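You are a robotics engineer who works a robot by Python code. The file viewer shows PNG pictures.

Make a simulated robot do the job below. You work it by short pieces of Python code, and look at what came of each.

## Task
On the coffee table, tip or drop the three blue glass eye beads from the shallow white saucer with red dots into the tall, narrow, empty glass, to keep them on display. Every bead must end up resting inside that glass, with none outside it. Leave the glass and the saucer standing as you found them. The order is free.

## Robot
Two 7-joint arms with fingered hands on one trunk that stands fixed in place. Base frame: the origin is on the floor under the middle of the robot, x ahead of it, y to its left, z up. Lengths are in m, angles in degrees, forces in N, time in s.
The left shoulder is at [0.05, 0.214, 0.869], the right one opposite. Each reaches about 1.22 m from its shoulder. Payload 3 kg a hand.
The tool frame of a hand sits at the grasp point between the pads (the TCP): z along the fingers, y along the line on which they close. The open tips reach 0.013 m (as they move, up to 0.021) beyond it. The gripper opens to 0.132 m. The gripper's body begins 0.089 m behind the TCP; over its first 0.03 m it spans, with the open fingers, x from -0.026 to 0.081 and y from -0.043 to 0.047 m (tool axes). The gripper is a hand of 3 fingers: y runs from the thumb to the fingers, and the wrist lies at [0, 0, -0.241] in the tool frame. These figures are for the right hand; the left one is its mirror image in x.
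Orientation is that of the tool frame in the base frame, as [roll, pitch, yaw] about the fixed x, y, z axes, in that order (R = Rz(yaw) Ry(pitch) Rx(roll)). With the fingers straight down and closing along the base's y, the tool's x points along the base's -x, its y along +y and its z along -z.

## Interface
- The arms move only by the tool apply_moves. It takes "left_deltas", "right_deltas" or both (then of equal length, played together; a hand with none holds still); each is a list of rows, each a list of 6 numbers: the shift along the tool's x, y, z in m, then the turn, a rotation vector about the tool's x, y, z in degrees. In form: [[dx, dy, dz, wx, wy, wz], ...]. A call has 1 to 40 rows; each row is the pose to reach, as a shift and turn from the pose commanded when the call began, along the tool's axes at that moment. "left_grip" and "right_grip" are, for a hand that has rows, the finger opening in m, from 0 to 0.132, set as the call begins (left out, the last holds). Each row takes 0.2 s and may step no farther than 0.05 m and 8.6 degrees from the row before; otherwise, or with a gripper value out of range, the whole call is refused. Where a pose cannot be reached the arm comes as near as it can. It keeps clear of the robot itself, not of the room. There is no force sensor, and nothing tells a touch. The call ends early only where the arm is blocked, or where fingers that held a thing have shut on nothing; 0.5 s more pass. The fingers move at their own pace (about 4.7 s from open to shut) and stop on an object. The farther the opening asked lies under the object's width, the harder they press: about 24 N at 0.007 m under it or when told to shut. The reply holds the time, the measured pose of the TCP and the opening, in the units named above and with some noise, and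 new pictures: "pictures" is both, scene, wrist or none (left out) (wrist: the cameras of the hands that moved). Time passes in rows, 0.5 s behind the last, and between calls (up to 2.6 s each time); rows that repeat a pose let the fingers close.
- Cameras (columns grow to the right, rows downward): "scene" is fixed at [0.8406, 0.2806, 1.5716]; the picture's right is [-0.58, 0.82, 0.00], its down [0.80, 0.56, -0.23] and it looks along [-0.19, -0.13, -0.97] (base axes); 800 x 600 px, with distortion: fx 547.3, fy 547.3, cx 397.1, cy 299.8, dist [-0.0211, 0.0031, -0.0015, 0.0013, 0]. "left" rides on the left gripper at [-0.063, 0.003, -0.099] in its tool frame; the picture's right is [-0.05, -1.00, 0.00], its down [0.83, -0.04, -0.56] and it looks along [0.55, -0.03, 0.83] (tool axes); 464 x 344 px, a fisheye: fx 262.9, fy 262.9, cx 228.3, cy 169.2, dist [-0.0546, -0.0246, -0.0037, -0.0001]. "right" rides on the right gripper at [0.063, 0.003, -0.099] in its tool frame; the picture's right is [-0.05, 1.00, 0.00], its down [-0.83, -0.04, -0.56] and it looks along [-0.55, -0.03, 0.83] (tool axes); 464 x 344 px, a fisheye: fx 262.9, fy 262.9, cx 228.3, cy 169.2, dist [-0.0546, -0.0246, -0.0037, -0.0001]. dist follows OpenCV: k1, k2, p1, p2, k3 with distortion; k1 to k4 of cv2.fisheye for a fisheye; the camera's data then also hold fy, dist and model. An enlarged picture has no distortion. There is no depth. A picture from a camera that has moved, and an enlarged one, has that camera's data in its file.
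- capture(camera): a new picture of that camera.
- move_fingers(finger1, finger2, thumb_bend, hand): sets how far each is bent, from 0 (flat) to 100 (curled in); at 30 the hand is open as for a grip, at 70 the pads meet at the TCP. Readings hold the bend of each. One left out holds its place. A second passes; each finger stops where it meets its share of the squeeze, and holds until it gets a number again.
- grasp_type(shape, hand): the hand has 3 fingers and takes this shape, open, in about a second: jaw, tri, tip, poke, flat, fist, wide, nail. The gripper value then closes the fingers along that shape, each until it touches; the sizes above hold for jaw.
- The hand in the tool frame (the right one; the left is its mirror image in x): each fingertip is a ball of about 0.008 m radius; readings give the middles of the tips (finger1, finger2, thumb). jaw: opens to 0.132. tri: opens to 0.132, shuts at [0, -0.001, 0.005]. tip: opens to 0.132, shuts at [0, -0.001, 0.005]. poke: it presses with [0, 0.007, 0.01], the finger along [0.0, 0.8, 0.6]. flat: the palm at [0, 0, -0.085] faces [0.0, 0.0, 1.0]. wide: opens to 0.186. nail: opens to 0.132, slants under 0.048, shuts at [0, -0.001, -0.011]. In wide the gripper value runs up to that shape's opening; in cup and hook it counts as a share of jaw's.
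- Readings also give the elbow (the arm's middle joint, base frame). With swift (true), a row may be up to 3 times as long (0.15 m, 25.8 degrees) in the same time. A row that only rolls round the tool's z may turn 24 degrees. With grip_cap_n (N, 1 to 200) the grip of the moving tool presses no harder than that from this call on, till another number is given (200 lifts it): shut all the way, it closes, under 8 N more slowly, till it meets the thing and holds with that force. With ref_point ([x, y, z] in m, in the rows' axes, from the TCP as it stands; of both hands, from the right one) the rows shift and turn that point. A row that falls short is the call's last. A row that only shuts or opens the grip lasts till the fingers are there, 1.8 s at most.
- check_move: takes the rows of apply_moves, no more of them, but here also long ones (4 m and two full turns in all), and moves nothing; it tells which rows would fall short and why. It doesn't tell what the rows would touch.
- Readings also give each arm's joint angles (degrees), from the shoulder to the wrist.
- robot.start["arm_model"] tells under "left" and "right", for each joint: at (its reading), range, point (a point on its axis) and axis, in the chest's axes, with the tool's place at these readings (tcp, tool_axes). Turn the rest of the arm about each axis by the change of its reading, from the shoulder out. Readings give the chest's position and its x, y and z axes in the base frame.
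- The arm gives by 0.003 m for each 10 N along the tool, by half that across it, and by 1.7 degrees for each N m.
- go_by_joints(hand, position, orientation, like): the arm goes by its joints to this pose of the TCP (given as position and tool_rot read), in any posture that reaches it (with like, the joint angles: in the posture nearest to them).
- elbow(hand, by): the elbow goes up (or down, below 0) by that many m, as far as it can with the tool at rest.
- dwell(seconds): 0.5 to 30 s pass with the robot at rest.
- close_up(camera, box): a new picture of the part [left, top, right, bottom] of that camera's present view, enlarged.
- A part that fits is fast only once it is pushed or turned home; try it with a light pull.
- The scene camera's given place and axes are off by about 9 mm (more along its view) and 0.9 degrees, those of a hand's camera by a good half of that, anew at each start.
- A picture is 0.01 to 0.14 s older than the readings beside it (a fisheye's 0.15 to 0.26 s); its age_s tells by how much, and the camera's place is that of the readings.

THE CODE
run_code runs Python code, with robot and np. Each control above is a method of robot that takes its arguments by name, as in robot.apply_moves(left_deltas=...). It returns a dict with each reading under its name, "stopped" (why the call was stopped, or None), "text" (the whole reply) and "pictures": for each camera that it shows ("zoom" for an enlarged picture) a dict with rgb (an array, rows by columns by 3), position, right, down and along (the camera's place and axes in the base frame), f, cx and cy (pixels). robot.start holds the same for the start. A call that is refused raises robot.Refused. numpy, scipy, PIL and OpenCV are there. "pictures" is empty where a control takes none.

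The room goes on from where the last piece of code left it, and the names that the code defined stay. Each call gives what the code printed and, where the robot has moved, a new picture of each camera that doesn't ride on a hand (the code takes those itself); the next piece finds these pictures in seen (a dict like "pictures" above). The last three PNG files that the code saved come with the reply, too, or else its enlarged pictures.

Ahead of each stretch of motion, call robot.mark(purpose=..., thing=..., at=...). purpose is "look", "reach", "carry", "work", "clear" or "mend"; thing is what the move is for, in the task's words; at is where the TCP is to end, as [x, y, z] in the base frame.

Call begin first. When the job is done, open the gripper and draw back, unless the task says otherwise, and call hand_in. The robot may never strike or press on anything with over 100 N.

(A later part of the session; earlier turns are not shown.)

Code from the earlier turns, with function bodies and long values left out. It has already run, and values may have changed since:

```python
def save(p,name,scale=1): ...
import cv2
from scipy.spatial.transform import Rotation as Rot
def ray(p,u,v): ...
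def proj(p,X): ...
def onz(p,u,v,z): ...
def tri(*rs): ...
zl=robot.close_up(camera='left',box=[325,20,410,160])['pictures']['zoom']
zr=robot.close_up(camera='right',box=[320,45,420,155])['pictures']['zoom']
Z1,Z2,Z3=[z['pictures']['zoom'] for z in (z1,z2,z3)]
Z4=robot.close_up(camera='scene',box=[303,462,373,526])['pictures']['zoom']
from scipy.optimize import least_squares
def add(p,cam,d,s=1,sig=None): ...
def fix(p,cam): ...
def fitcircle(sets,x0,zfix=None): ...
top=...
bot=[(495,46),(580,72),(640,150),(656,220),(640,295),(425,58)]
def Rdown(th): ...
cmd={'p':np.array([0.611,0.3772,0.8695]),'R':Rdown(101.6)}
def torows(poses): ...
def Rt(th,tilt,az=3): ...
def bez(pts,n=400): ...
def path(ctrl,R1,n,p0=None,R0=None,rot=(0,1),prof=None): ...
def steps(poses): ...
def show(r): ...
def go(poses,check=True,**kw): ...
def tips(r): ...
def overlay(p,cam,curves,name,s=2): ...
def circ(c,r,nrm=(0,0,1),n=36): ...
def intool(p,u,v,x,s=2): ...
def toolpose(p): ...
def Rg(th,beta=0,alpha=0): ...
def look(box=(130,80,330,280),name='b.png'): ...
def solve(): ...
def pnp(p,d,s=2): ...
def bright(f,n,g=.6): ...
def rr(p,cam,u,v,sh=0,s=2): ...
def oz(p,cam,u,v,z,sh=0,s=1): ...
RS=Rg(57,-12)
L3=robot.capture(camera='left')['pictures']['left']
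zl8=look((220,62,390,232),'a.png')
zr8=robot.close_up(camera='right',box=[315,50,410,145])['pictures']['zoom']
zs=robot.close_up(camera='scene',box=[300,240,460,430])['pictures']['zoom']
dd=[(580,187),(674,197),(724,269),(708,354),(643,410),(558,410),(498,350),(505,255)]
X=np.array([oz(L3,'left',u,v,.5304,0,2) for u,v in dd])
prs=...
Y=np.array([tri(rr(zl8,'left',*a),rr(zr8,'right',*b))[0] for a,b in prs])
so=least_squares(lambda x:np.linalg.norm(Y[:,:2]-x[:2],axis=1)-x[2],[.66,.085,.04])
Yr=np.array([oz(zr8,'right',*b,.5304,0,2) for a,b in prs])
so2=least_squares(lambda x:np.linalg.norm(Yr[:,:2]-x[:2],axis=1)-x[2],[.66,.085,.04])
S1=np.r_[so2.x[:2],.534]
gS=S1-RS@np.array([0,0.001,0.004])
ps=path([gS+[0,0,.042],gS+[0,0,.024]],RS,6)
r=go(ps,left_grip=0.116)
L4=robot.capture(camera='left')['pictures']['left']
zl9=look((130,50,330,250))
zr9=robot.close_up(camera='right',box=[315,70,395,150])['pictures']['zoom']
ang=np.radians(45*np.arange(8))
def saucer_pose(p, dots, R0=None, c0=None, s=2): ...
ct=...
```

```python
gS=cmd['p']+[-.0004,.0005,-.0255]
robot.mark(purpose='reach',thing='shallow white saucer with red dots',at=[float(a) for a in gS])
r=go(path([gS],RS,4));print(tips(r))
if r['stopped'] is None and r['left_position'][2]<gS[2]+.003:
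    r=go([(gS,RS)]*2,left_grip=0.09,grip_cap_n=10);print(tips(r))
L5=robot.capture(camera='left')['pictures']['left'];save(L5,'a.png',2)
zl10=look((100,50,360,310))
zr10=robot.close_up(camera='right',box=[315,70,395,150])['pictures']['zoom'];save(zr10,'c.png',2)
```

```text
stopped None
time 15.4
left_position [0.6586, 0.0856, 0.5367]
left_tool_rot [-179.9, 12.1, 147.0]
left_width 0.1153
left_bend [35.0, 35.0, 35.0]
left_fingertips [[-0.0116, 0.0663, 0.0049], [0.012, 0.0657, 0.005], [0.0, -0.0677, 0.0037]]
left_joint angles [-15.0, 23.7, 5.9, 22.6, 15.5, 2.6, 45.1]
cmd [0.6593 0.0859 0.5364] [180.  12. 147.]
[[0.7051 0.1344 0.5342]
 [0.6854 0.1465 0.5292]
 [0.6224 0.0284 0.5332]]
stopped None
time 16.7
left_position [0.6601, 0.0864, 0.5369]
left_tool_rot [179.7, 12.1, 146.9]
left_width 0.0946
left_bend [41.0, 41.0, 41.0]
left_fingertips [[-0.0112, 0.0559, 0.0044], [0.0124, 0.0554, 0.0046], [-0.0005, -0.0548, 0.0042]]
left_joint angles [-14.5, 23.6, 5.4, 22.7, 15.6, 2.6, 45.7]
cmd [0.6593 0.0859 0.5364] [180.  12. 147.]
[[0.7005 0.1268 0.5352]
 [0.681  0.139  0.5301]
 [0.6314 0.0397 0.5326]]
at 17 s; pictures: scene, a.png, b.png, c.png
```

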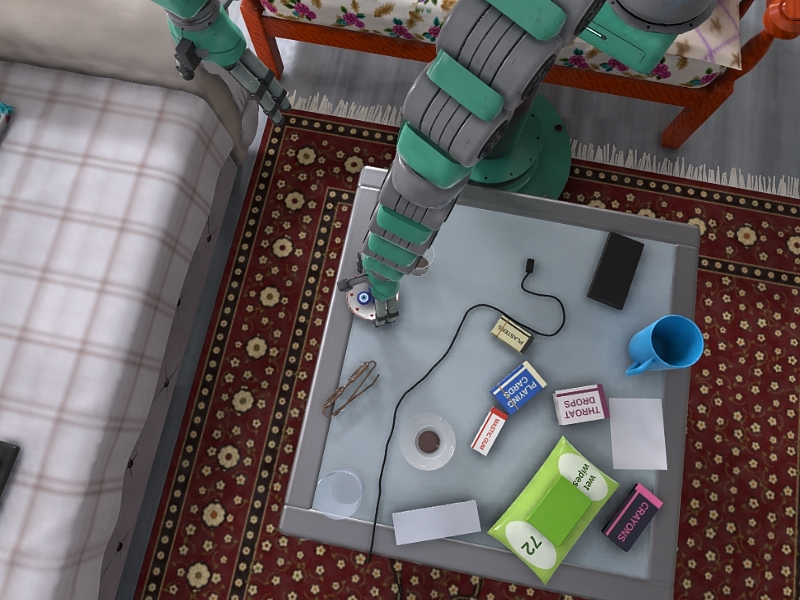

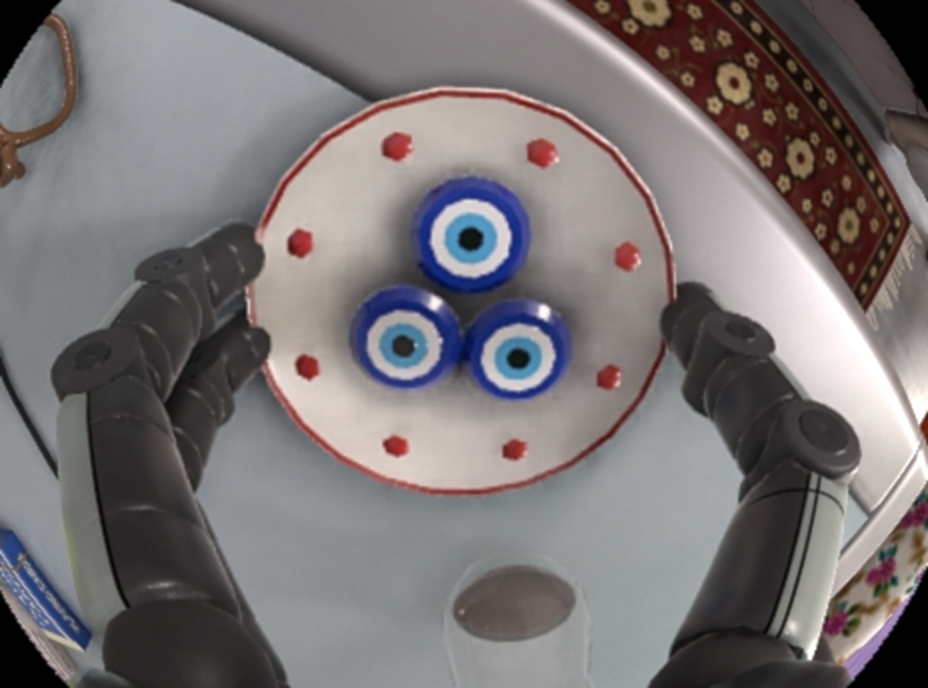

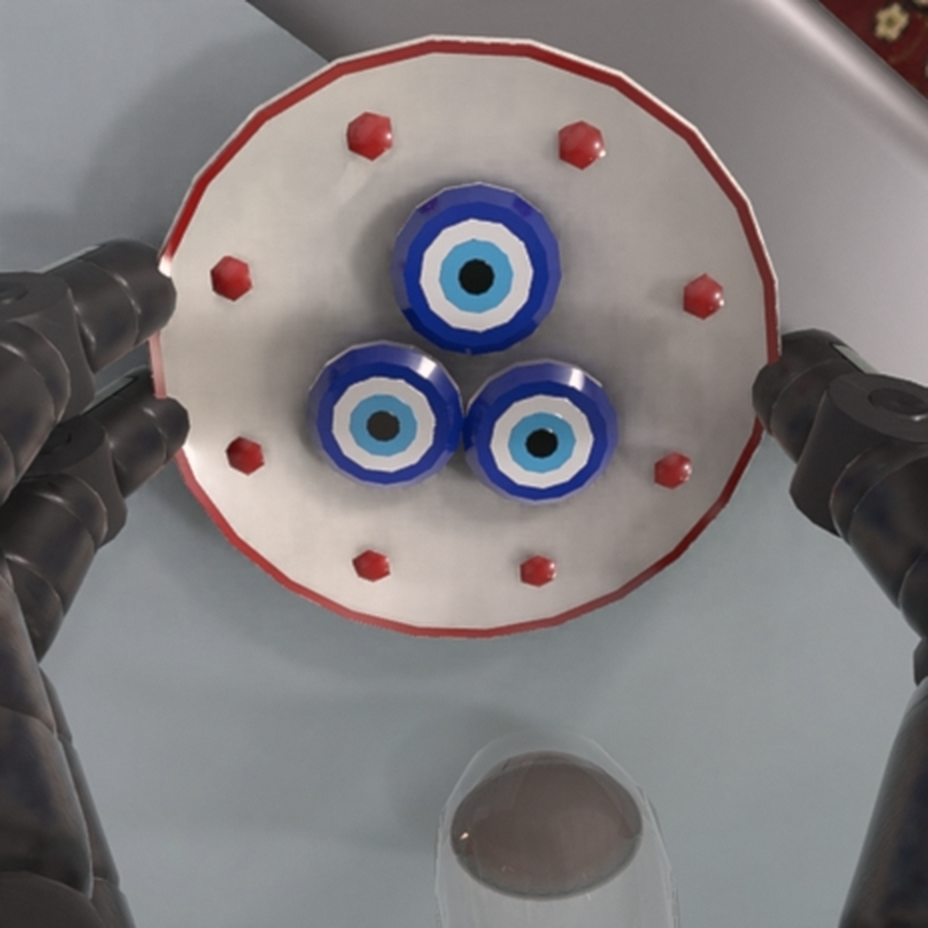

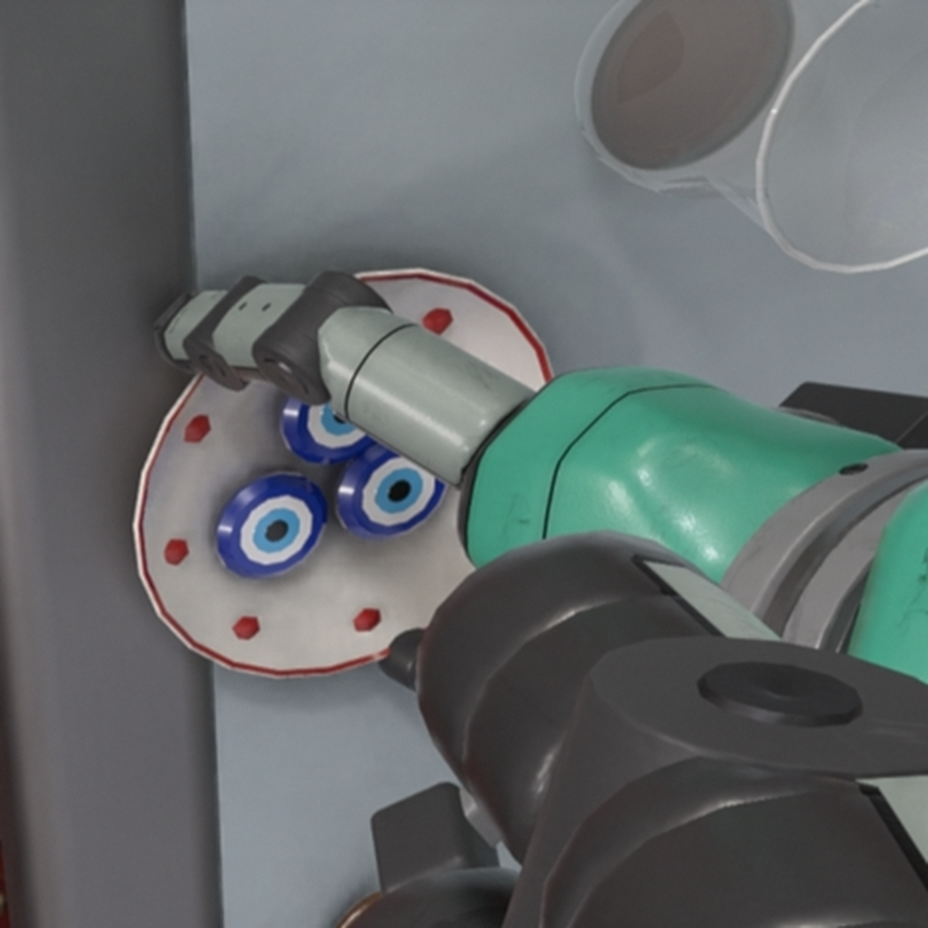

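```python
def finddots(p,guess,s=2):
    im=p['rgb'].astype(float);red=(im[...,0]>1.45*im[...,1])&(im[...,0]>1.4*im[...,2])
    n,lab,st,cen=cv2.connectedComponentsWithStats(red.astype(np.uint8));out={}
    for k,g in guess.items():
        g=(np.array(g)+.5)/s-.5;best=None
        for i in range(1,n):
            if st[i,4]<40 or st[i,4]<.45*st[i,2]*st[i,3]: continue
            d=np.linalg.norm(cen[i]-g)
            if d<25 and (best is None or d<best[0]): best=(d,i)
        if best:
            m=cv2.moments(cv2.convexHull(np.argwhere(lab==best[1])[:,::-1].astype(np.int32)));out[k]=((m['m10']/m['m00']+.5)*s-.5,(m['m01']/m['m00']+.5)*s-.5)
    return out
G=dict(enumerate([(370,135),(581,145),(703,297),(672,470),(538,570),(371,565),(245,455),(231,277)]))
c,R,ct,Rts=saucer_pose(zl10,finddots(zl10,G))
def held(name='b.png'):
    global ct,Rts
    z=look((100,50,360,310),name);pm,Rm=toolpose(z)
    c,R,ct,Rts=saucer_pose(z,finddots(z,G),Rm@Rts,pm+Rm@ct);return z,c,R
robot.mark(purpose='carry',thing='saucer with the three blue glass eye beads',at=[0.86,0.23,0.70])
r=go(path([cmd['p']+[0,0.002,.014]],RS,4))
zl11,c,R=held()
save(robot.close_up(camera='right',box=[315,70,395,150])['pictures']['zoom'],'c.png',2)
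```

```text
res 0.6 centre [0.6621 0.0887 0.5372] normal [-0.0168  0.0083  0.9998] yaw -10.0 | tool: c [ 0.0004  0.0019 -0.0002] n [-0.1915  0.0041 -0.9815]
stopped None
time 17.8
left_position [0.6596, 0.0872, 0.5502]
left_tool_rot [-180.0, 12.1, 147.0]
left_width 0.0934
left_bend [42.0, 42.0, 42.0]
left_fingertips [[-0.0122, 0.0548, 0.0051], [0.0118, 0.0547, 0.0042], [-0.0002, -0.0567, 0.0037]]
left_joint angles [-13.8, 23.0, 5.1, 23.0, 15.5, 2.8, 45.8]
cmd [0.6593 0.0879 0.5504] [180.  12. 147.]
res 0.3 centre [0.6606 0.0893 0.551 ] normal [-0.0481  0.0323  0.9983] yaw -10.0 | tool: c [ 0.0005  0.0011 -0.0003] n [-0.1556  0.0011 -0.9878]
at 18 s; pictures: scene, b.png, c.png
```

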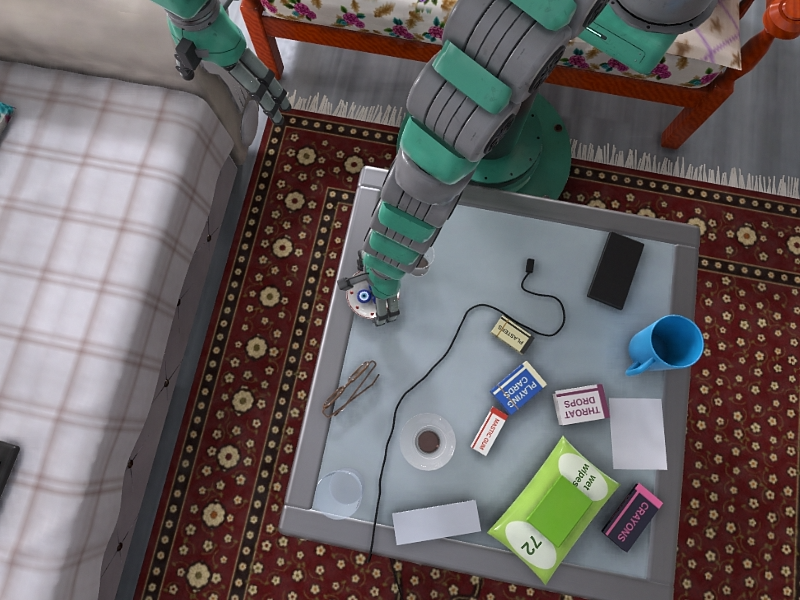

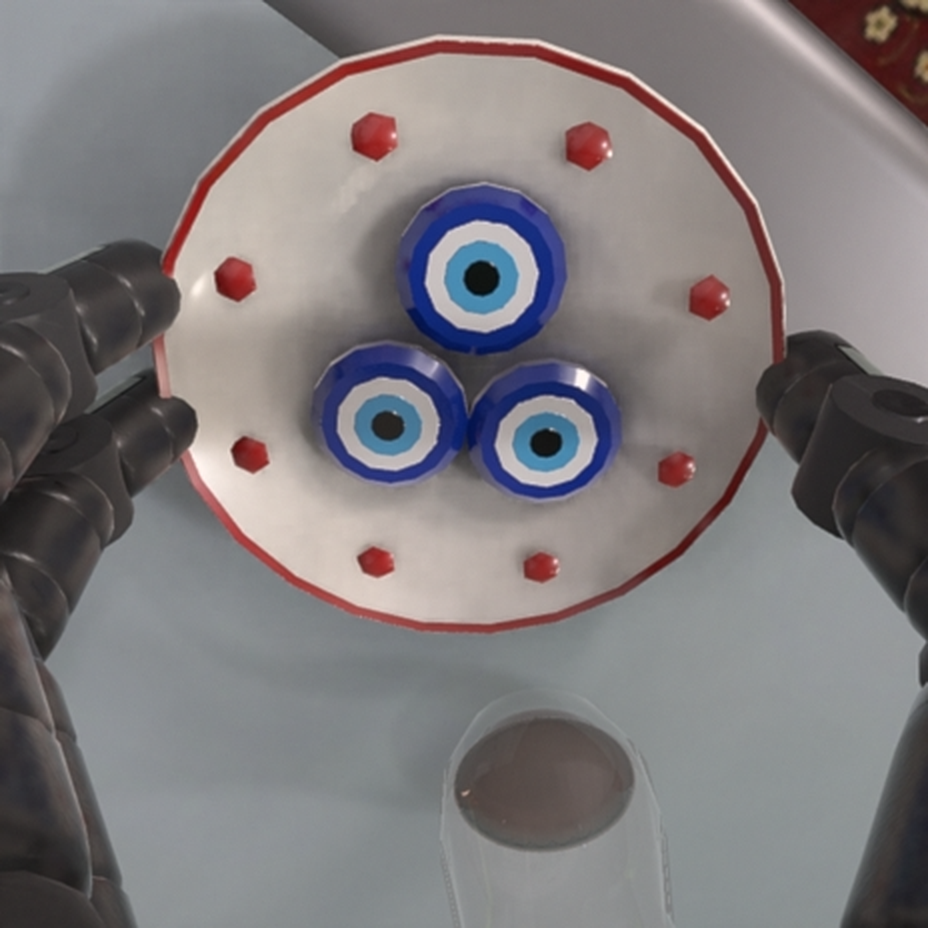

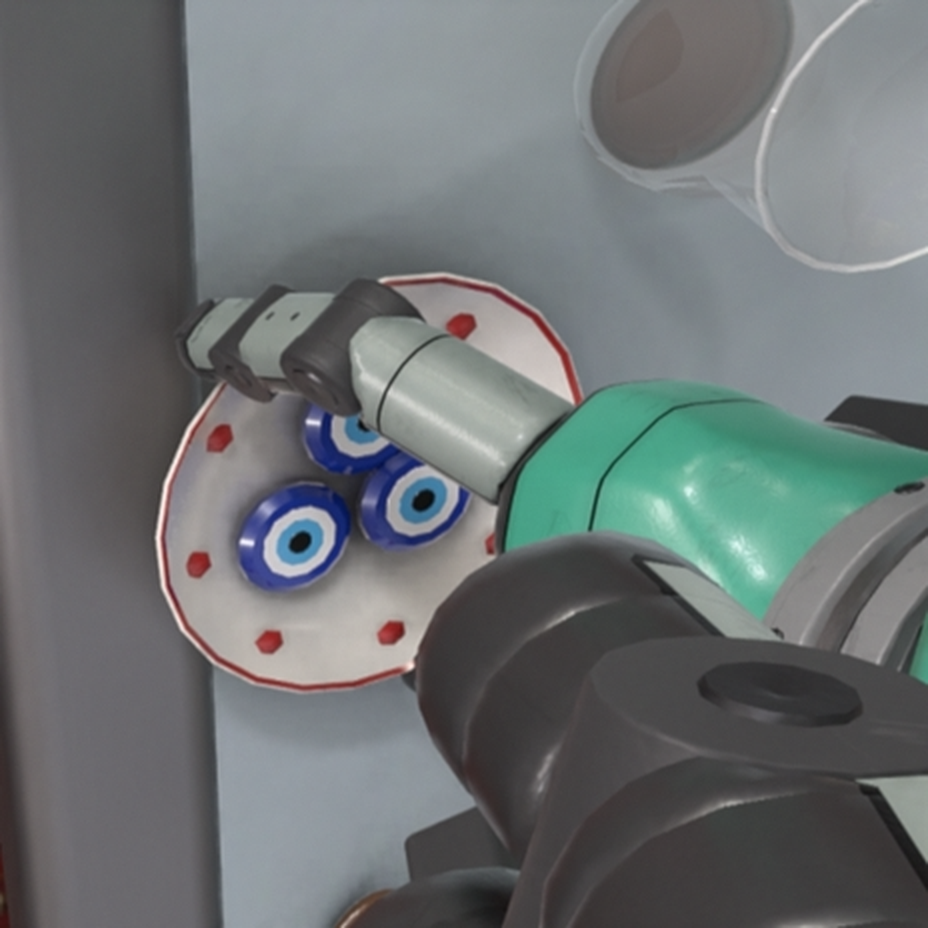

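```python
Zf=fix(Z4,'scene')
print('bot',fitcircle([(Zf,1,bot)],[1,.24,.52,.03],0.520))
for z in (.65,.66,.67): print(z,fitcircle([(Zf,1,top)],[1,.24,z,.03],z))
st=np.array([.905,.257,.708])
robot.mark(purpose='carry',thing='saucer with the three blue glass eye beads',at=[float(a) for a in st])
ps=path([[.665,.10,.68],[.78,.235,.712],st],Rg(93,-12),18,rot=(.1,.95));print(steps(ps))
r=go(ps)
zl12,c,R=held()
L6=robot.capture(camera='left')['pictures']['left'];save(L6,'a.png',2)
zg=robot.close_up(camera='left',box=[140,0,320,100])['pictures']['zoom'];save(zg,'c.png',2)
```

```text
bot (array([0.978 , 0.2625, 0.52  , 0.0336]), np.float64(0.00026406973961078106))
0.65 (array([0.9802, 0.2622, 0.65  , 0.0378]), np.float64(0.0003160710802308647))
0.66 (array([0.9787, 0.2624, 0.66  , 0.0374]), np.float64(0.00031264728613156906))
0.67 (array([0.9772, 0.2626, 0.67  , 0.037 ]), np.float64(0.0003092232850923013))
(np.float64(0.031162158070659318), np.float64(3.5148874364560703))
stopped None
time 21.8
left_position [0.9056, 0.2578, 0.7064]
left_tool_rot [-179.9, 11.9, -176.9]
left_width 0.0926
left_bend [42.0, 42.0, 42.0]
left_fingertips [[-0.0122, 0.0548, 0.0051], [0.0118, 0.0547, 0.0042], [-0.0002, -0.0567, 0.0037]]
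left_joint angles [10.8, 29.7, -5.4, 1.4, -0.4, 24.4, 93.2]
cmd [0.905 0.257 0.708] [-180.   12. -177.]
res 0.8 centre [0.9053 0.2589 0.7094] normal [-0.0533 -0.0031  0.9986] yaw 26.0 | tool: c [ 0.0006  0.0013 -0.0006] n [-0.1547 -0.0021 -0.988 ]
at 22 s; pictures: scene, b.png, a.png, c.png
```

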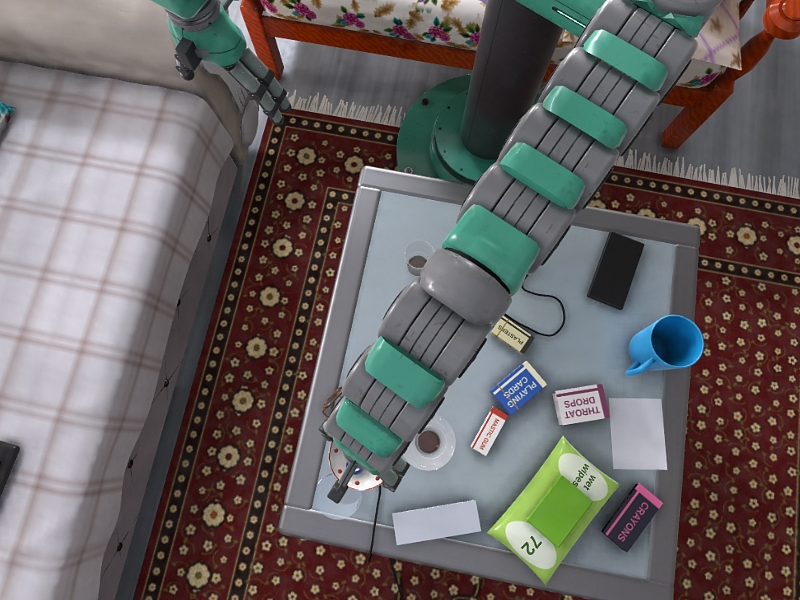

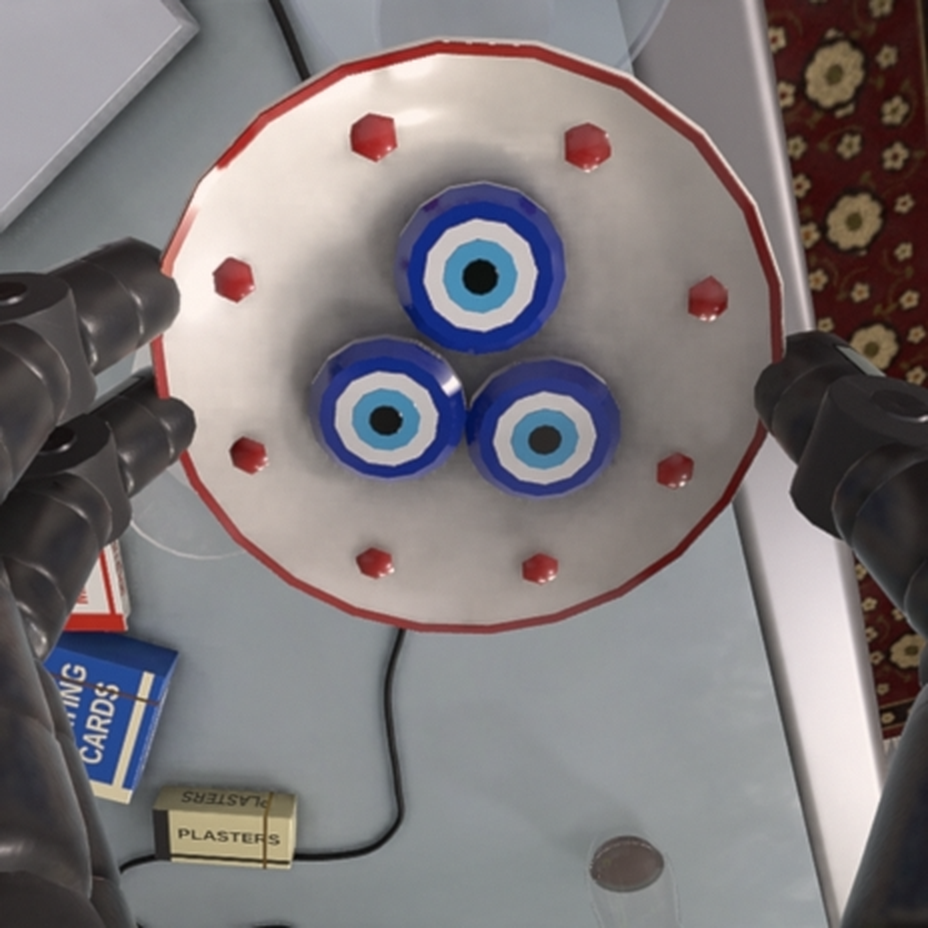

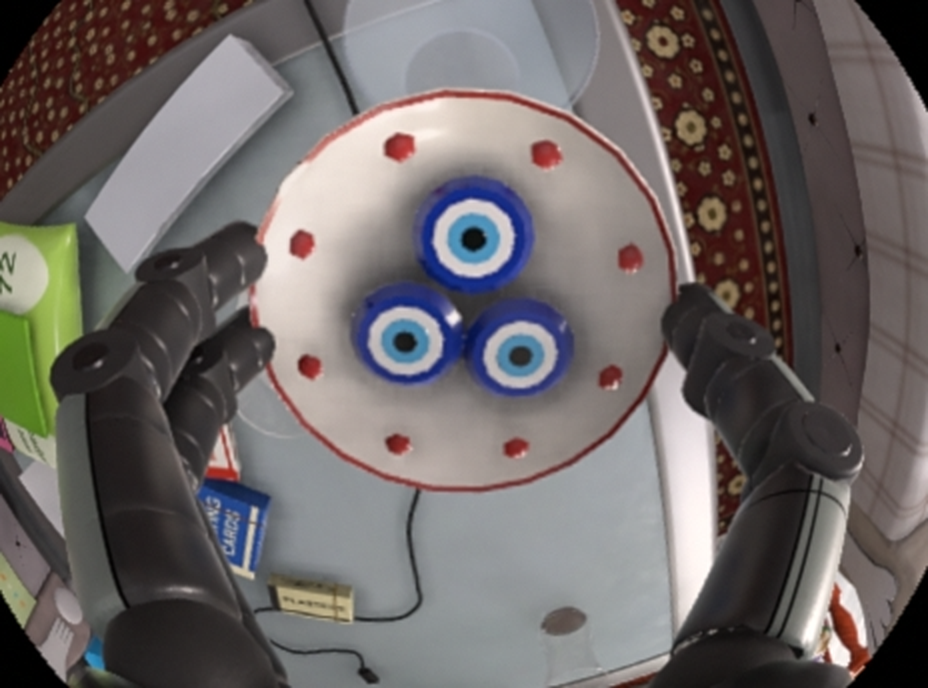

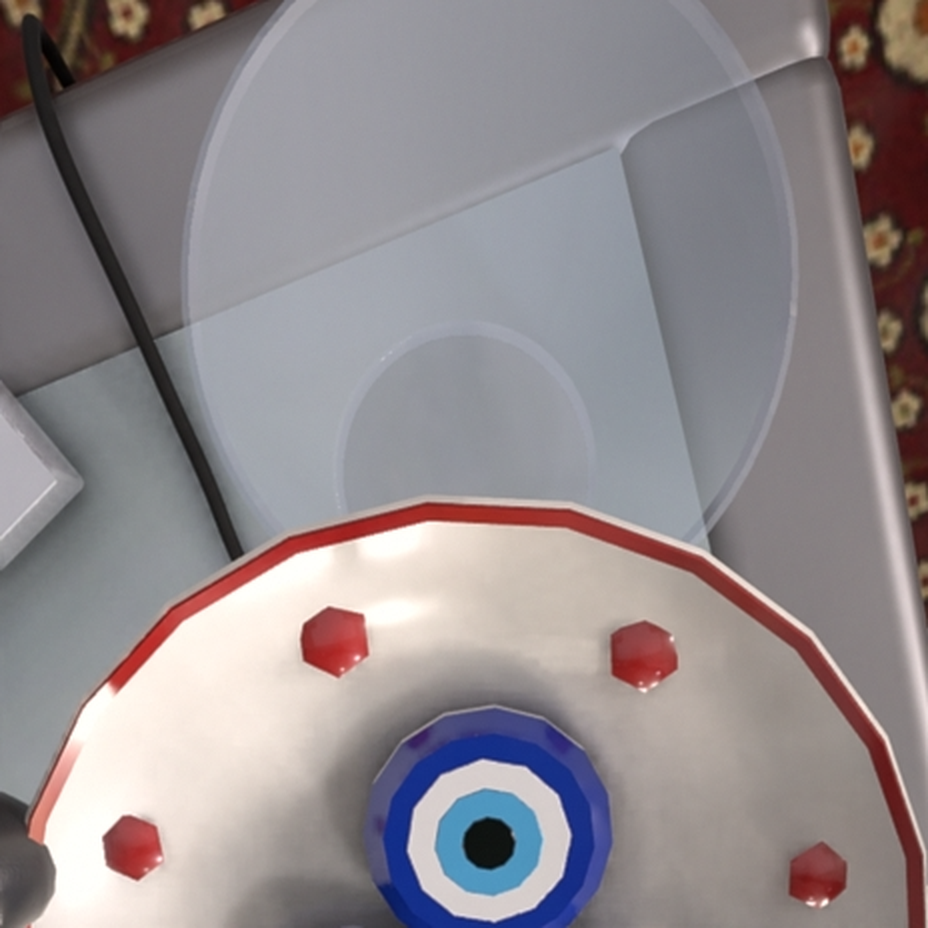

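```python
gl=[(283,0),(232,75),(197,165),(181,270),(186,350),(205,435),(240,505),(698,0),(750,72),(785,160),(799,260),(793,340),(772,420),(740,490),(715,522)]
print(fitcircle([(Zf,1,top),(fix(zg,'left'),2,gl)],[.978,.262,.66,.037]))
for z in (.655,.66,.665,.67): print(fitcircle([(fix(zg,'left'),2,gl)],[.978,.262,z,.037],z))
gb=[(465,320),(400,342),(350,400),(334,475),(540,343),(585,400),(597,465)]
print('base',fitcircle([(fix(zg,'left'),2,gb)],[.978,.262,.52,.033],.52))
print('corner',oz(zg,'left',620,148,.52,0,2),oz(Z2,'scene',111,470,.52))
nt=Rts[:,2];lt=np.array([1,0,0.])-nt[0]*nt;lt/=np.linalg.norm(lt);lip_t=ct+.0517*lt;print('lip in tool',lip_t)
GC=np.array([.9785,.2625,.662])
for lean in (24,26,28,30,32,34,36,38,40,50,60,70,80,90):
    Rr=Rg(93,-lean);best=None
    for dx in np.arange(.02,-.07,-.005):
        p=GC+[dx,0,.012]-Rr@lip_t
        if robot.check_move(left_deltas=torows([(p,Rr)]))['text'].startswith('every'): best=dx;break
    print(lean,None if best is None else round(best,3),p)
```

```text
(array([0.9773, 0.2636, 0.6759, 0.0365]), np.float64(0.002130295568786876))
(array([0.9843, 0.2638, 0.655 , 0.0413]), np.float64(0.0004200328375431883))
(array([0.9831, 0.2639, 0.66  , 0.0401]), np.float64(0.000407343010785384))
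(array([0.9819, 0.2639, 0.665 , 0.0388]), np.float64(0.00039465344122546764))
(array([0.9807, 0.264 , 0.67  , 0.0376]), np.float64(0.00038196408266526205))
base (array([0.982 , 0.2637, 0.52  , 0.0337]), np.float64(0.0003573974860004159))
corner [1.0527 0.2356 0.52  ] [1.0486 0.2359 0.52  ]
lip in tool [ 0.0516  0.0013 -0.0086]
24 -0.055 [0.9742 0.2639 0.6872]
26 -0.045 [0.9837 0.2639 0.6889]
28 -0.035 [0.9931 0.2638 0.6907]
30 -0.03 [0.9975 0.2638 0.6924]
32 -0.02 [1.0068 0.2638 0.6941]
34 -0.01 [1.0161 0.2637 0.6958]
36 -0.0 [1.0253 0.2637 0.6974]
38 0.01 [1.0345 0.2637 0.699 ]
40 0.015 [1.0386 0.2636 0.7006]
50 0.02 [1.0383 0.2633 0.7081]
60 0.02 [1.0318 0.263  0.7144]
70 0.02 [1.0242 0.2626 0.7196]
80 0.02 [1.0159 0.2622 0.7234]
90 0.02 [1.0071 0.2617 0.7256]
at 22 s; pictures: scene
```

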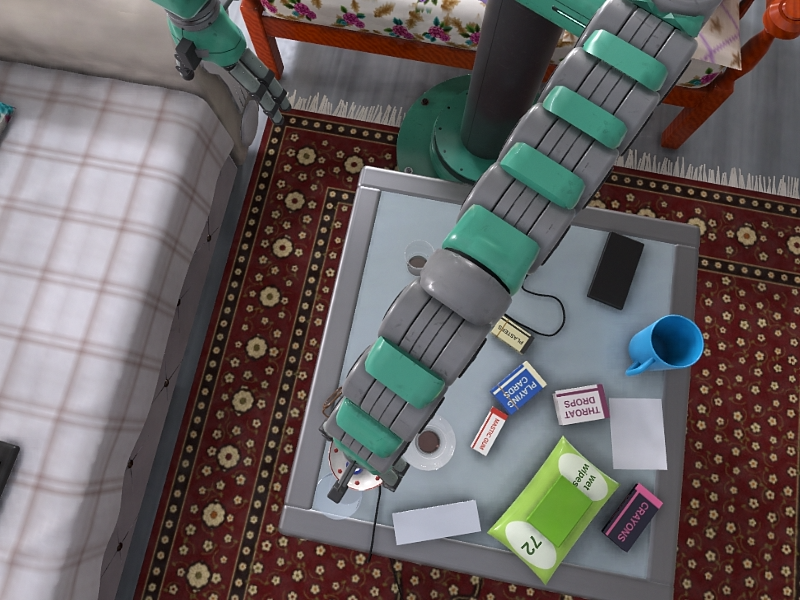

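```python
GC=np.array([.980,.2638,.672])
def pourpose(lean,dx,dz,dy=0):
    Rr=Rg(93,-lean);return GC+[dx,dy+dx*.052,dz]-Rr@lip_t,Rr
p,Rr=pourpose(39,.005,.013);print(p)
robot.mark(purpose='carry',thing='saucer with the three beads, to the tall narrow glass',at=[float(a) for a in p])
ps=path([(cmd['p']+p)/2+[0,0,.005],p],Rr,9);print(steps(ps))
r=go(ps)
zl13,c,R=held()
L7=robot.capture(camera='left')['pictures']['left'];overlay(L7,'left',[circ(GC,.037)],'a.png')
zs2=robot.close_up(camera='scene',box=[285,450,405,570])['pictures']['zoom'];save(zs2,'c.png')
```

```text
[1.0305 0.2652 0.7108]
(np.float64(0.02090540914258819), np.float64(4.481481481481482))
stopped None
time 24.0
left_position [1.029, 0.2659, 0.71]
left_tool_rot [-179.8, 39.0, -176.9]
left_width 0.0927
left_bend [42.0, 42.0, 42.0]
left_fingertips [[-0.0122, 0.0548, 0.0051], [0.0118, 0.0547, 0.0042], [-0.0002, -0.0567, 0.0037]]
left_joint angles [9.4, 32.4, -4.4, 0.2, -3.1, 14.3, 93.4]
cmd [1.0305 0.2652 0.7108] [ 180.   39. -177.]
res 0.3 centre [1.0286 0.2674 0.711 ] normal [-0.5004 -0.0222  0.8655] yaw 28.9 | tool: c [ 0.0006  0.0013 -0.0007] n [-0.1562  0.0006 -0.9877]
at 24 s; pictures: scene, b.png, a.png, c.png
```

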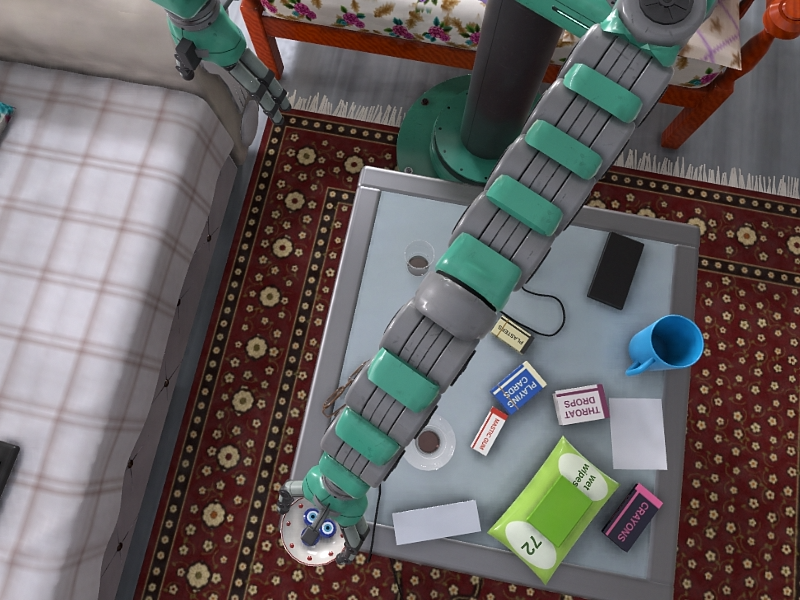

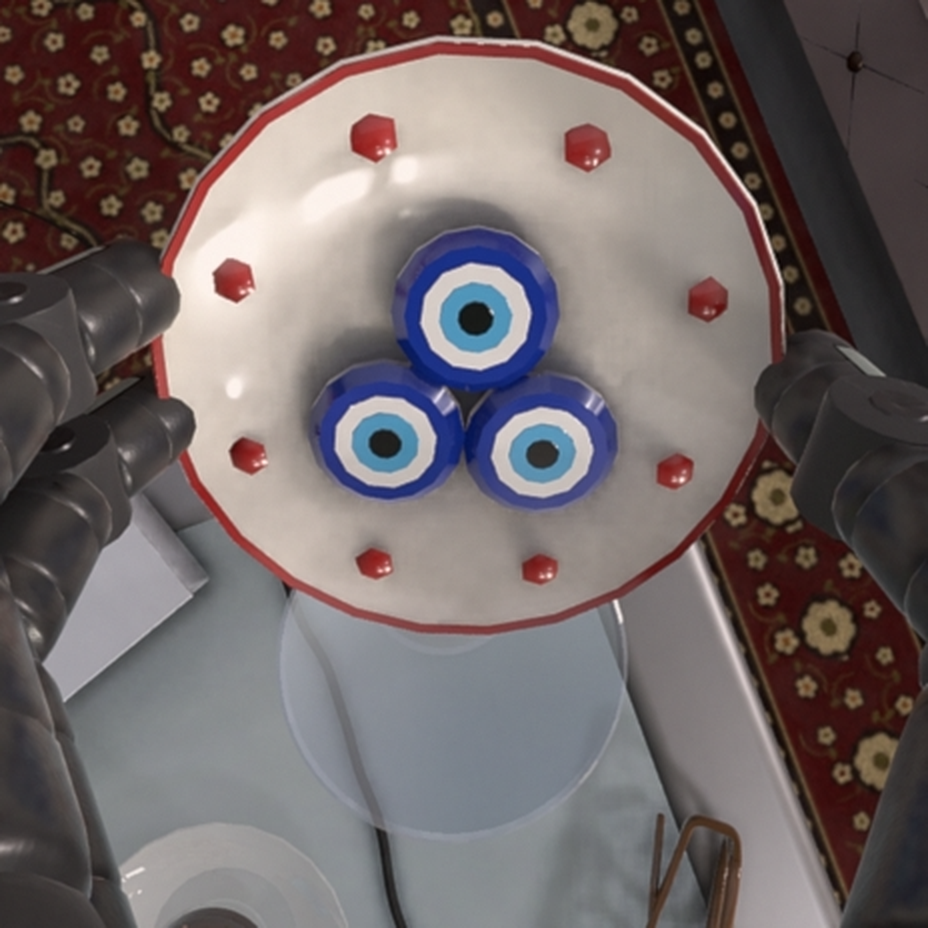

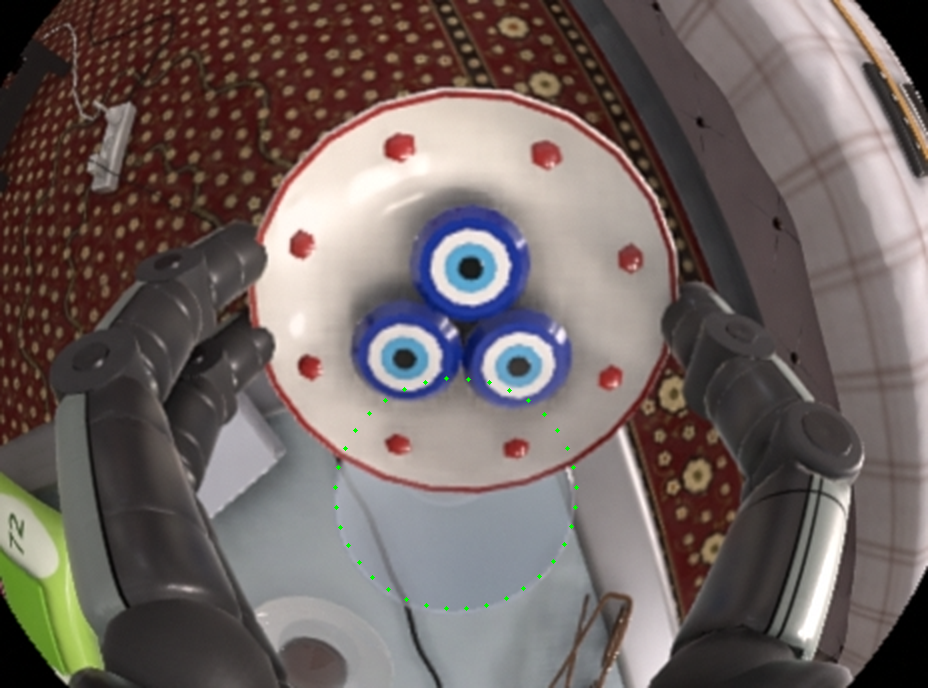

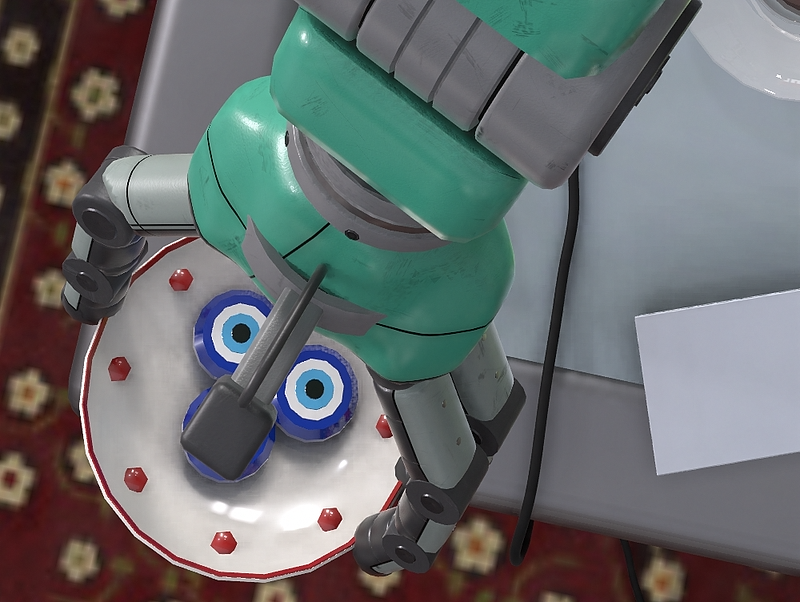

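```python
g2=[(289,597),(279,665),(290,730),(325,790),(385,830),(450,841),(520,827),(580,785),(618,720),(630,660),(622,605)]
f=fitcircle([(fix(zl13,'left'),2,g2),(fix(zg,'left'),2,gl)],[.978,.262,.672,.037]);print(f)
f=fitcircle([(fix(zl13,'left'),2,g2)],[.978,.262,.672,.037],.672);print(f)
pm,Rm=toolpose(zl13);print('lip rel',pm+Rm@lip_t-f[0][:3])
def beads(z,c,R,px):
    out=[]
    for u,v in px:
        o,d=rr(z,'left',u,v);n=R[:,2];out.append(o+d*(((c-.004*n-o)@n)/(d@n)))
    return np.array(out)
print(beads(zl13,c,R,[(476,318),(385,443),(542,453)])-f[0][:3])
dy=float(np.clip(f[0][1]-(pm+Rm@lip_t)[1],-.003,.003));print(dy)
n=8;t=np.arange(1,n+1)/n
ps=[pourpose(39+15*a,.005+.006*min(1,2*a),.013-.005*min(1,1.5*a),dy*min(1,2*a)) for a in t]
robot.mark(purpose='work',thing='tip the three blue glass eye beads into the tall narrow glass',at=[float(a) for a in pourpose(70,.011,.008)[0]])
r=go(ps)
zl14,c,R=held()
```

```text
(array([0.9787, 0.2641, 0.678 , 0.0356]), np.float64(0.0004665703552943212))
(array([0.9774, 0.2637, 0.672 , 0.0371]), np.float64(0.0005103981729225604))
lip rel [0.0066 0.0014 0.0131]
[[ 0.063   0.0035  0.0413]
 [ 0.042   0.017   0.0295]
 [ 0.0428 -0.0107  0.0292]]
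-0.0014224280864715833
stopped None
time 26.1
left_position [1.0285, 0.2646, 0.7158]
left_tool_rot [179.8, 53.6, -176.9]
left_width 0.0926
left_bend [42.0, 42.0, 42.0]
left_fingertips [[-0.0122, 0.0548, 0.0051], [0.0118, 0.0547, 0.0042], [-0.0002, -0.0567, 0.0037]]
left_joint angles [2.3, 28.4, 0.3, 9.6, -7.3, 0.9, 97.3]
cmd [1.0283 0.2637 0.7167] [ 180.   54. -177.]
res 0.5 centre [1.0281 0.2662 0.7167] normal [-0.6982 -0.0401  0.7148] yaw 33.7 | tool: c [ 0.0006  0.0013 -0.0007] n [-0.1612  0.0017 -0.9869]
at 26 s; pictures: scene, b.png
```

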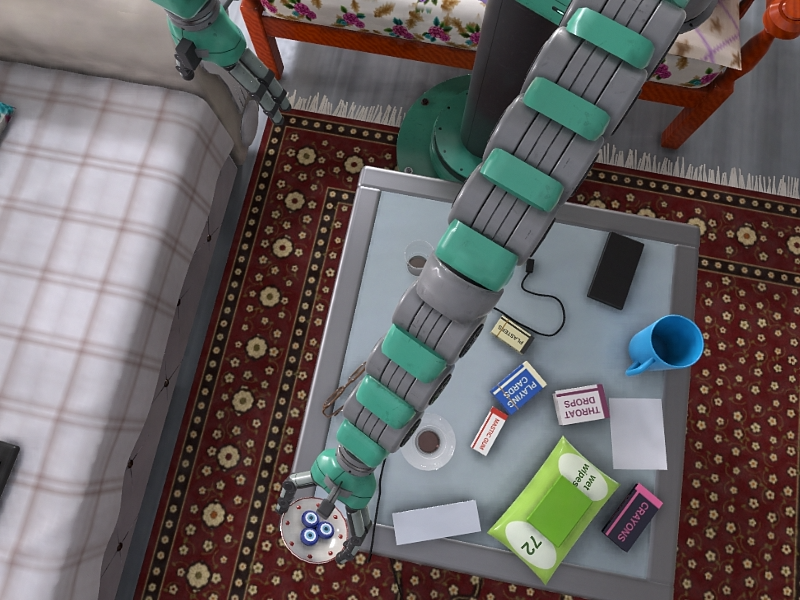

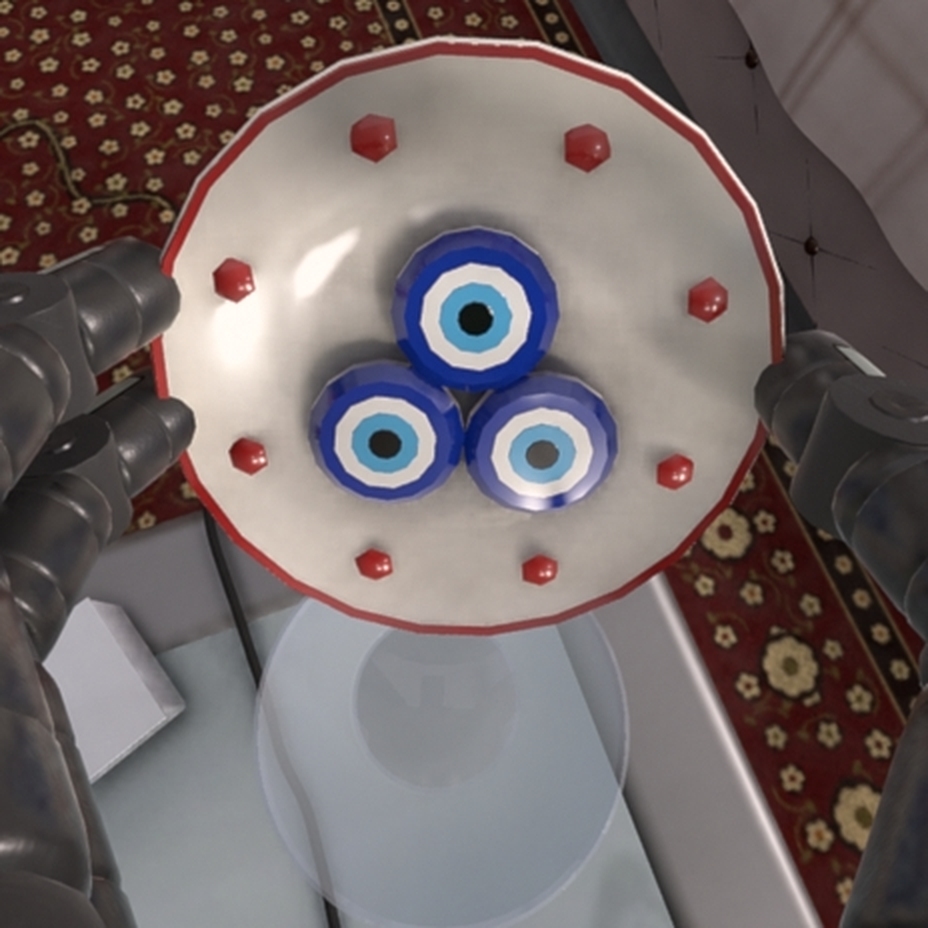

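```python
g3=[(303,598),(268,655),(254,730),(266,805),(305,873),(360,917),(510,916),(570,875),(615,805),(632,730),(622,665),(592,612)]
f=fitcircle([(fix(zl14,'left'),2,g3),(fix(zl13,'left'),2,g2)],[.978,.262,.672,.037]);print(f)
f=fitcircle([(fix(zl14,'left'),2,g3)],[.978,.262,.672,.037],.672);print(f)
pm,Rm=toolpose(zl14);print('lip rel',pm+Rm@lip_t-f[0][:3])
print(beads(zl14,c,R,[(476,318),(385,443),(542,454)])-f[0][:3])
bright(robot.close_up(camera='left',box=[160,110,300,250])['pictures']['zoom'],'a.png',1)
```

```text
(array([0.9779, 0.2642, 0.6751, 0.0362]), np.float64(0.0008387427116702678))
(array([0.9777, 0.2644, 0.672 , 0.0369]), np.float64(0.000586884417553668))
lip rel [ 0.0139 -0.0002  0.0083]
[[ 0.0614  0.0016  0.0498]
 [ 0.0439  0.0152  0.0335]
 [ 0.0448 -0.0125  0.0329]]
at 26 s; pictures: a.png
```

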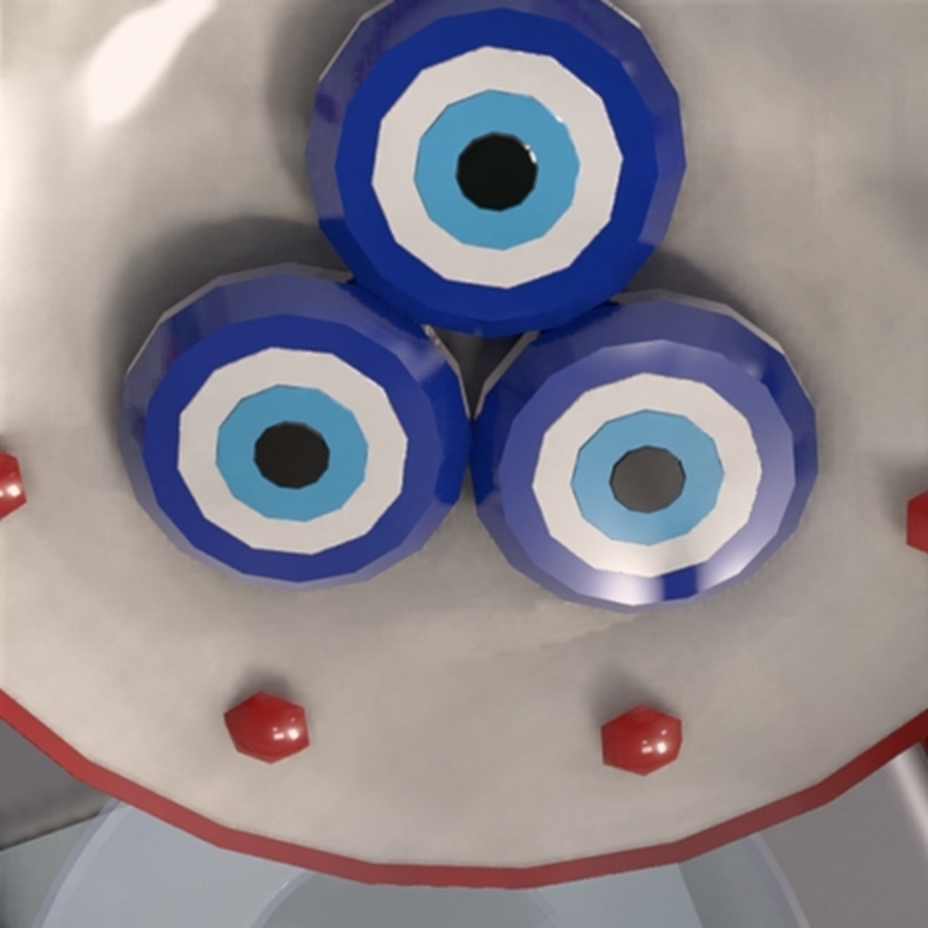

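```python
n=9;t=np.arange(1,n+1)/n
ps=[pourpose(54+16*a,.011-.001*a,.008,dy) for a in t]
r=go(ps)
zl15,c,R=held()
L8=robot.capture(camera='left')['pictures']['left'];save(L8,'a.png',2)
```

```text
stopped None
time 28.3
left_position [1.0164, 0.2636, 0.7249]
left_tool_rot [-179.7, 69.9, -176.9]
left_width 0.0926
left_bend [42.0, 42.0, 42.0]
left_fingertips [[-0.0122, 0.0548, 0.0051], [0.0118, 0.0547, 0.0042], [-0.0002, -0.0567, 0.0037]]
left_joint angles [-4.0, 27.9, 5.4, 14.2, -6.3, -10.3, 93.1]
cmd [1.0157 0.263  0.7256] [ 180.   70. -177.]
res 0.4 centre [1.0162 0.265  0.7252] normal [-0.8708 -0.0437  0.4897] yaw 43.7 | tool: c [ 0.0007  0.0013 -0.0007] n [-0.1629 -0.0003 -0.9866]
at 28 s; pictures: scene, b.png, a.png
```

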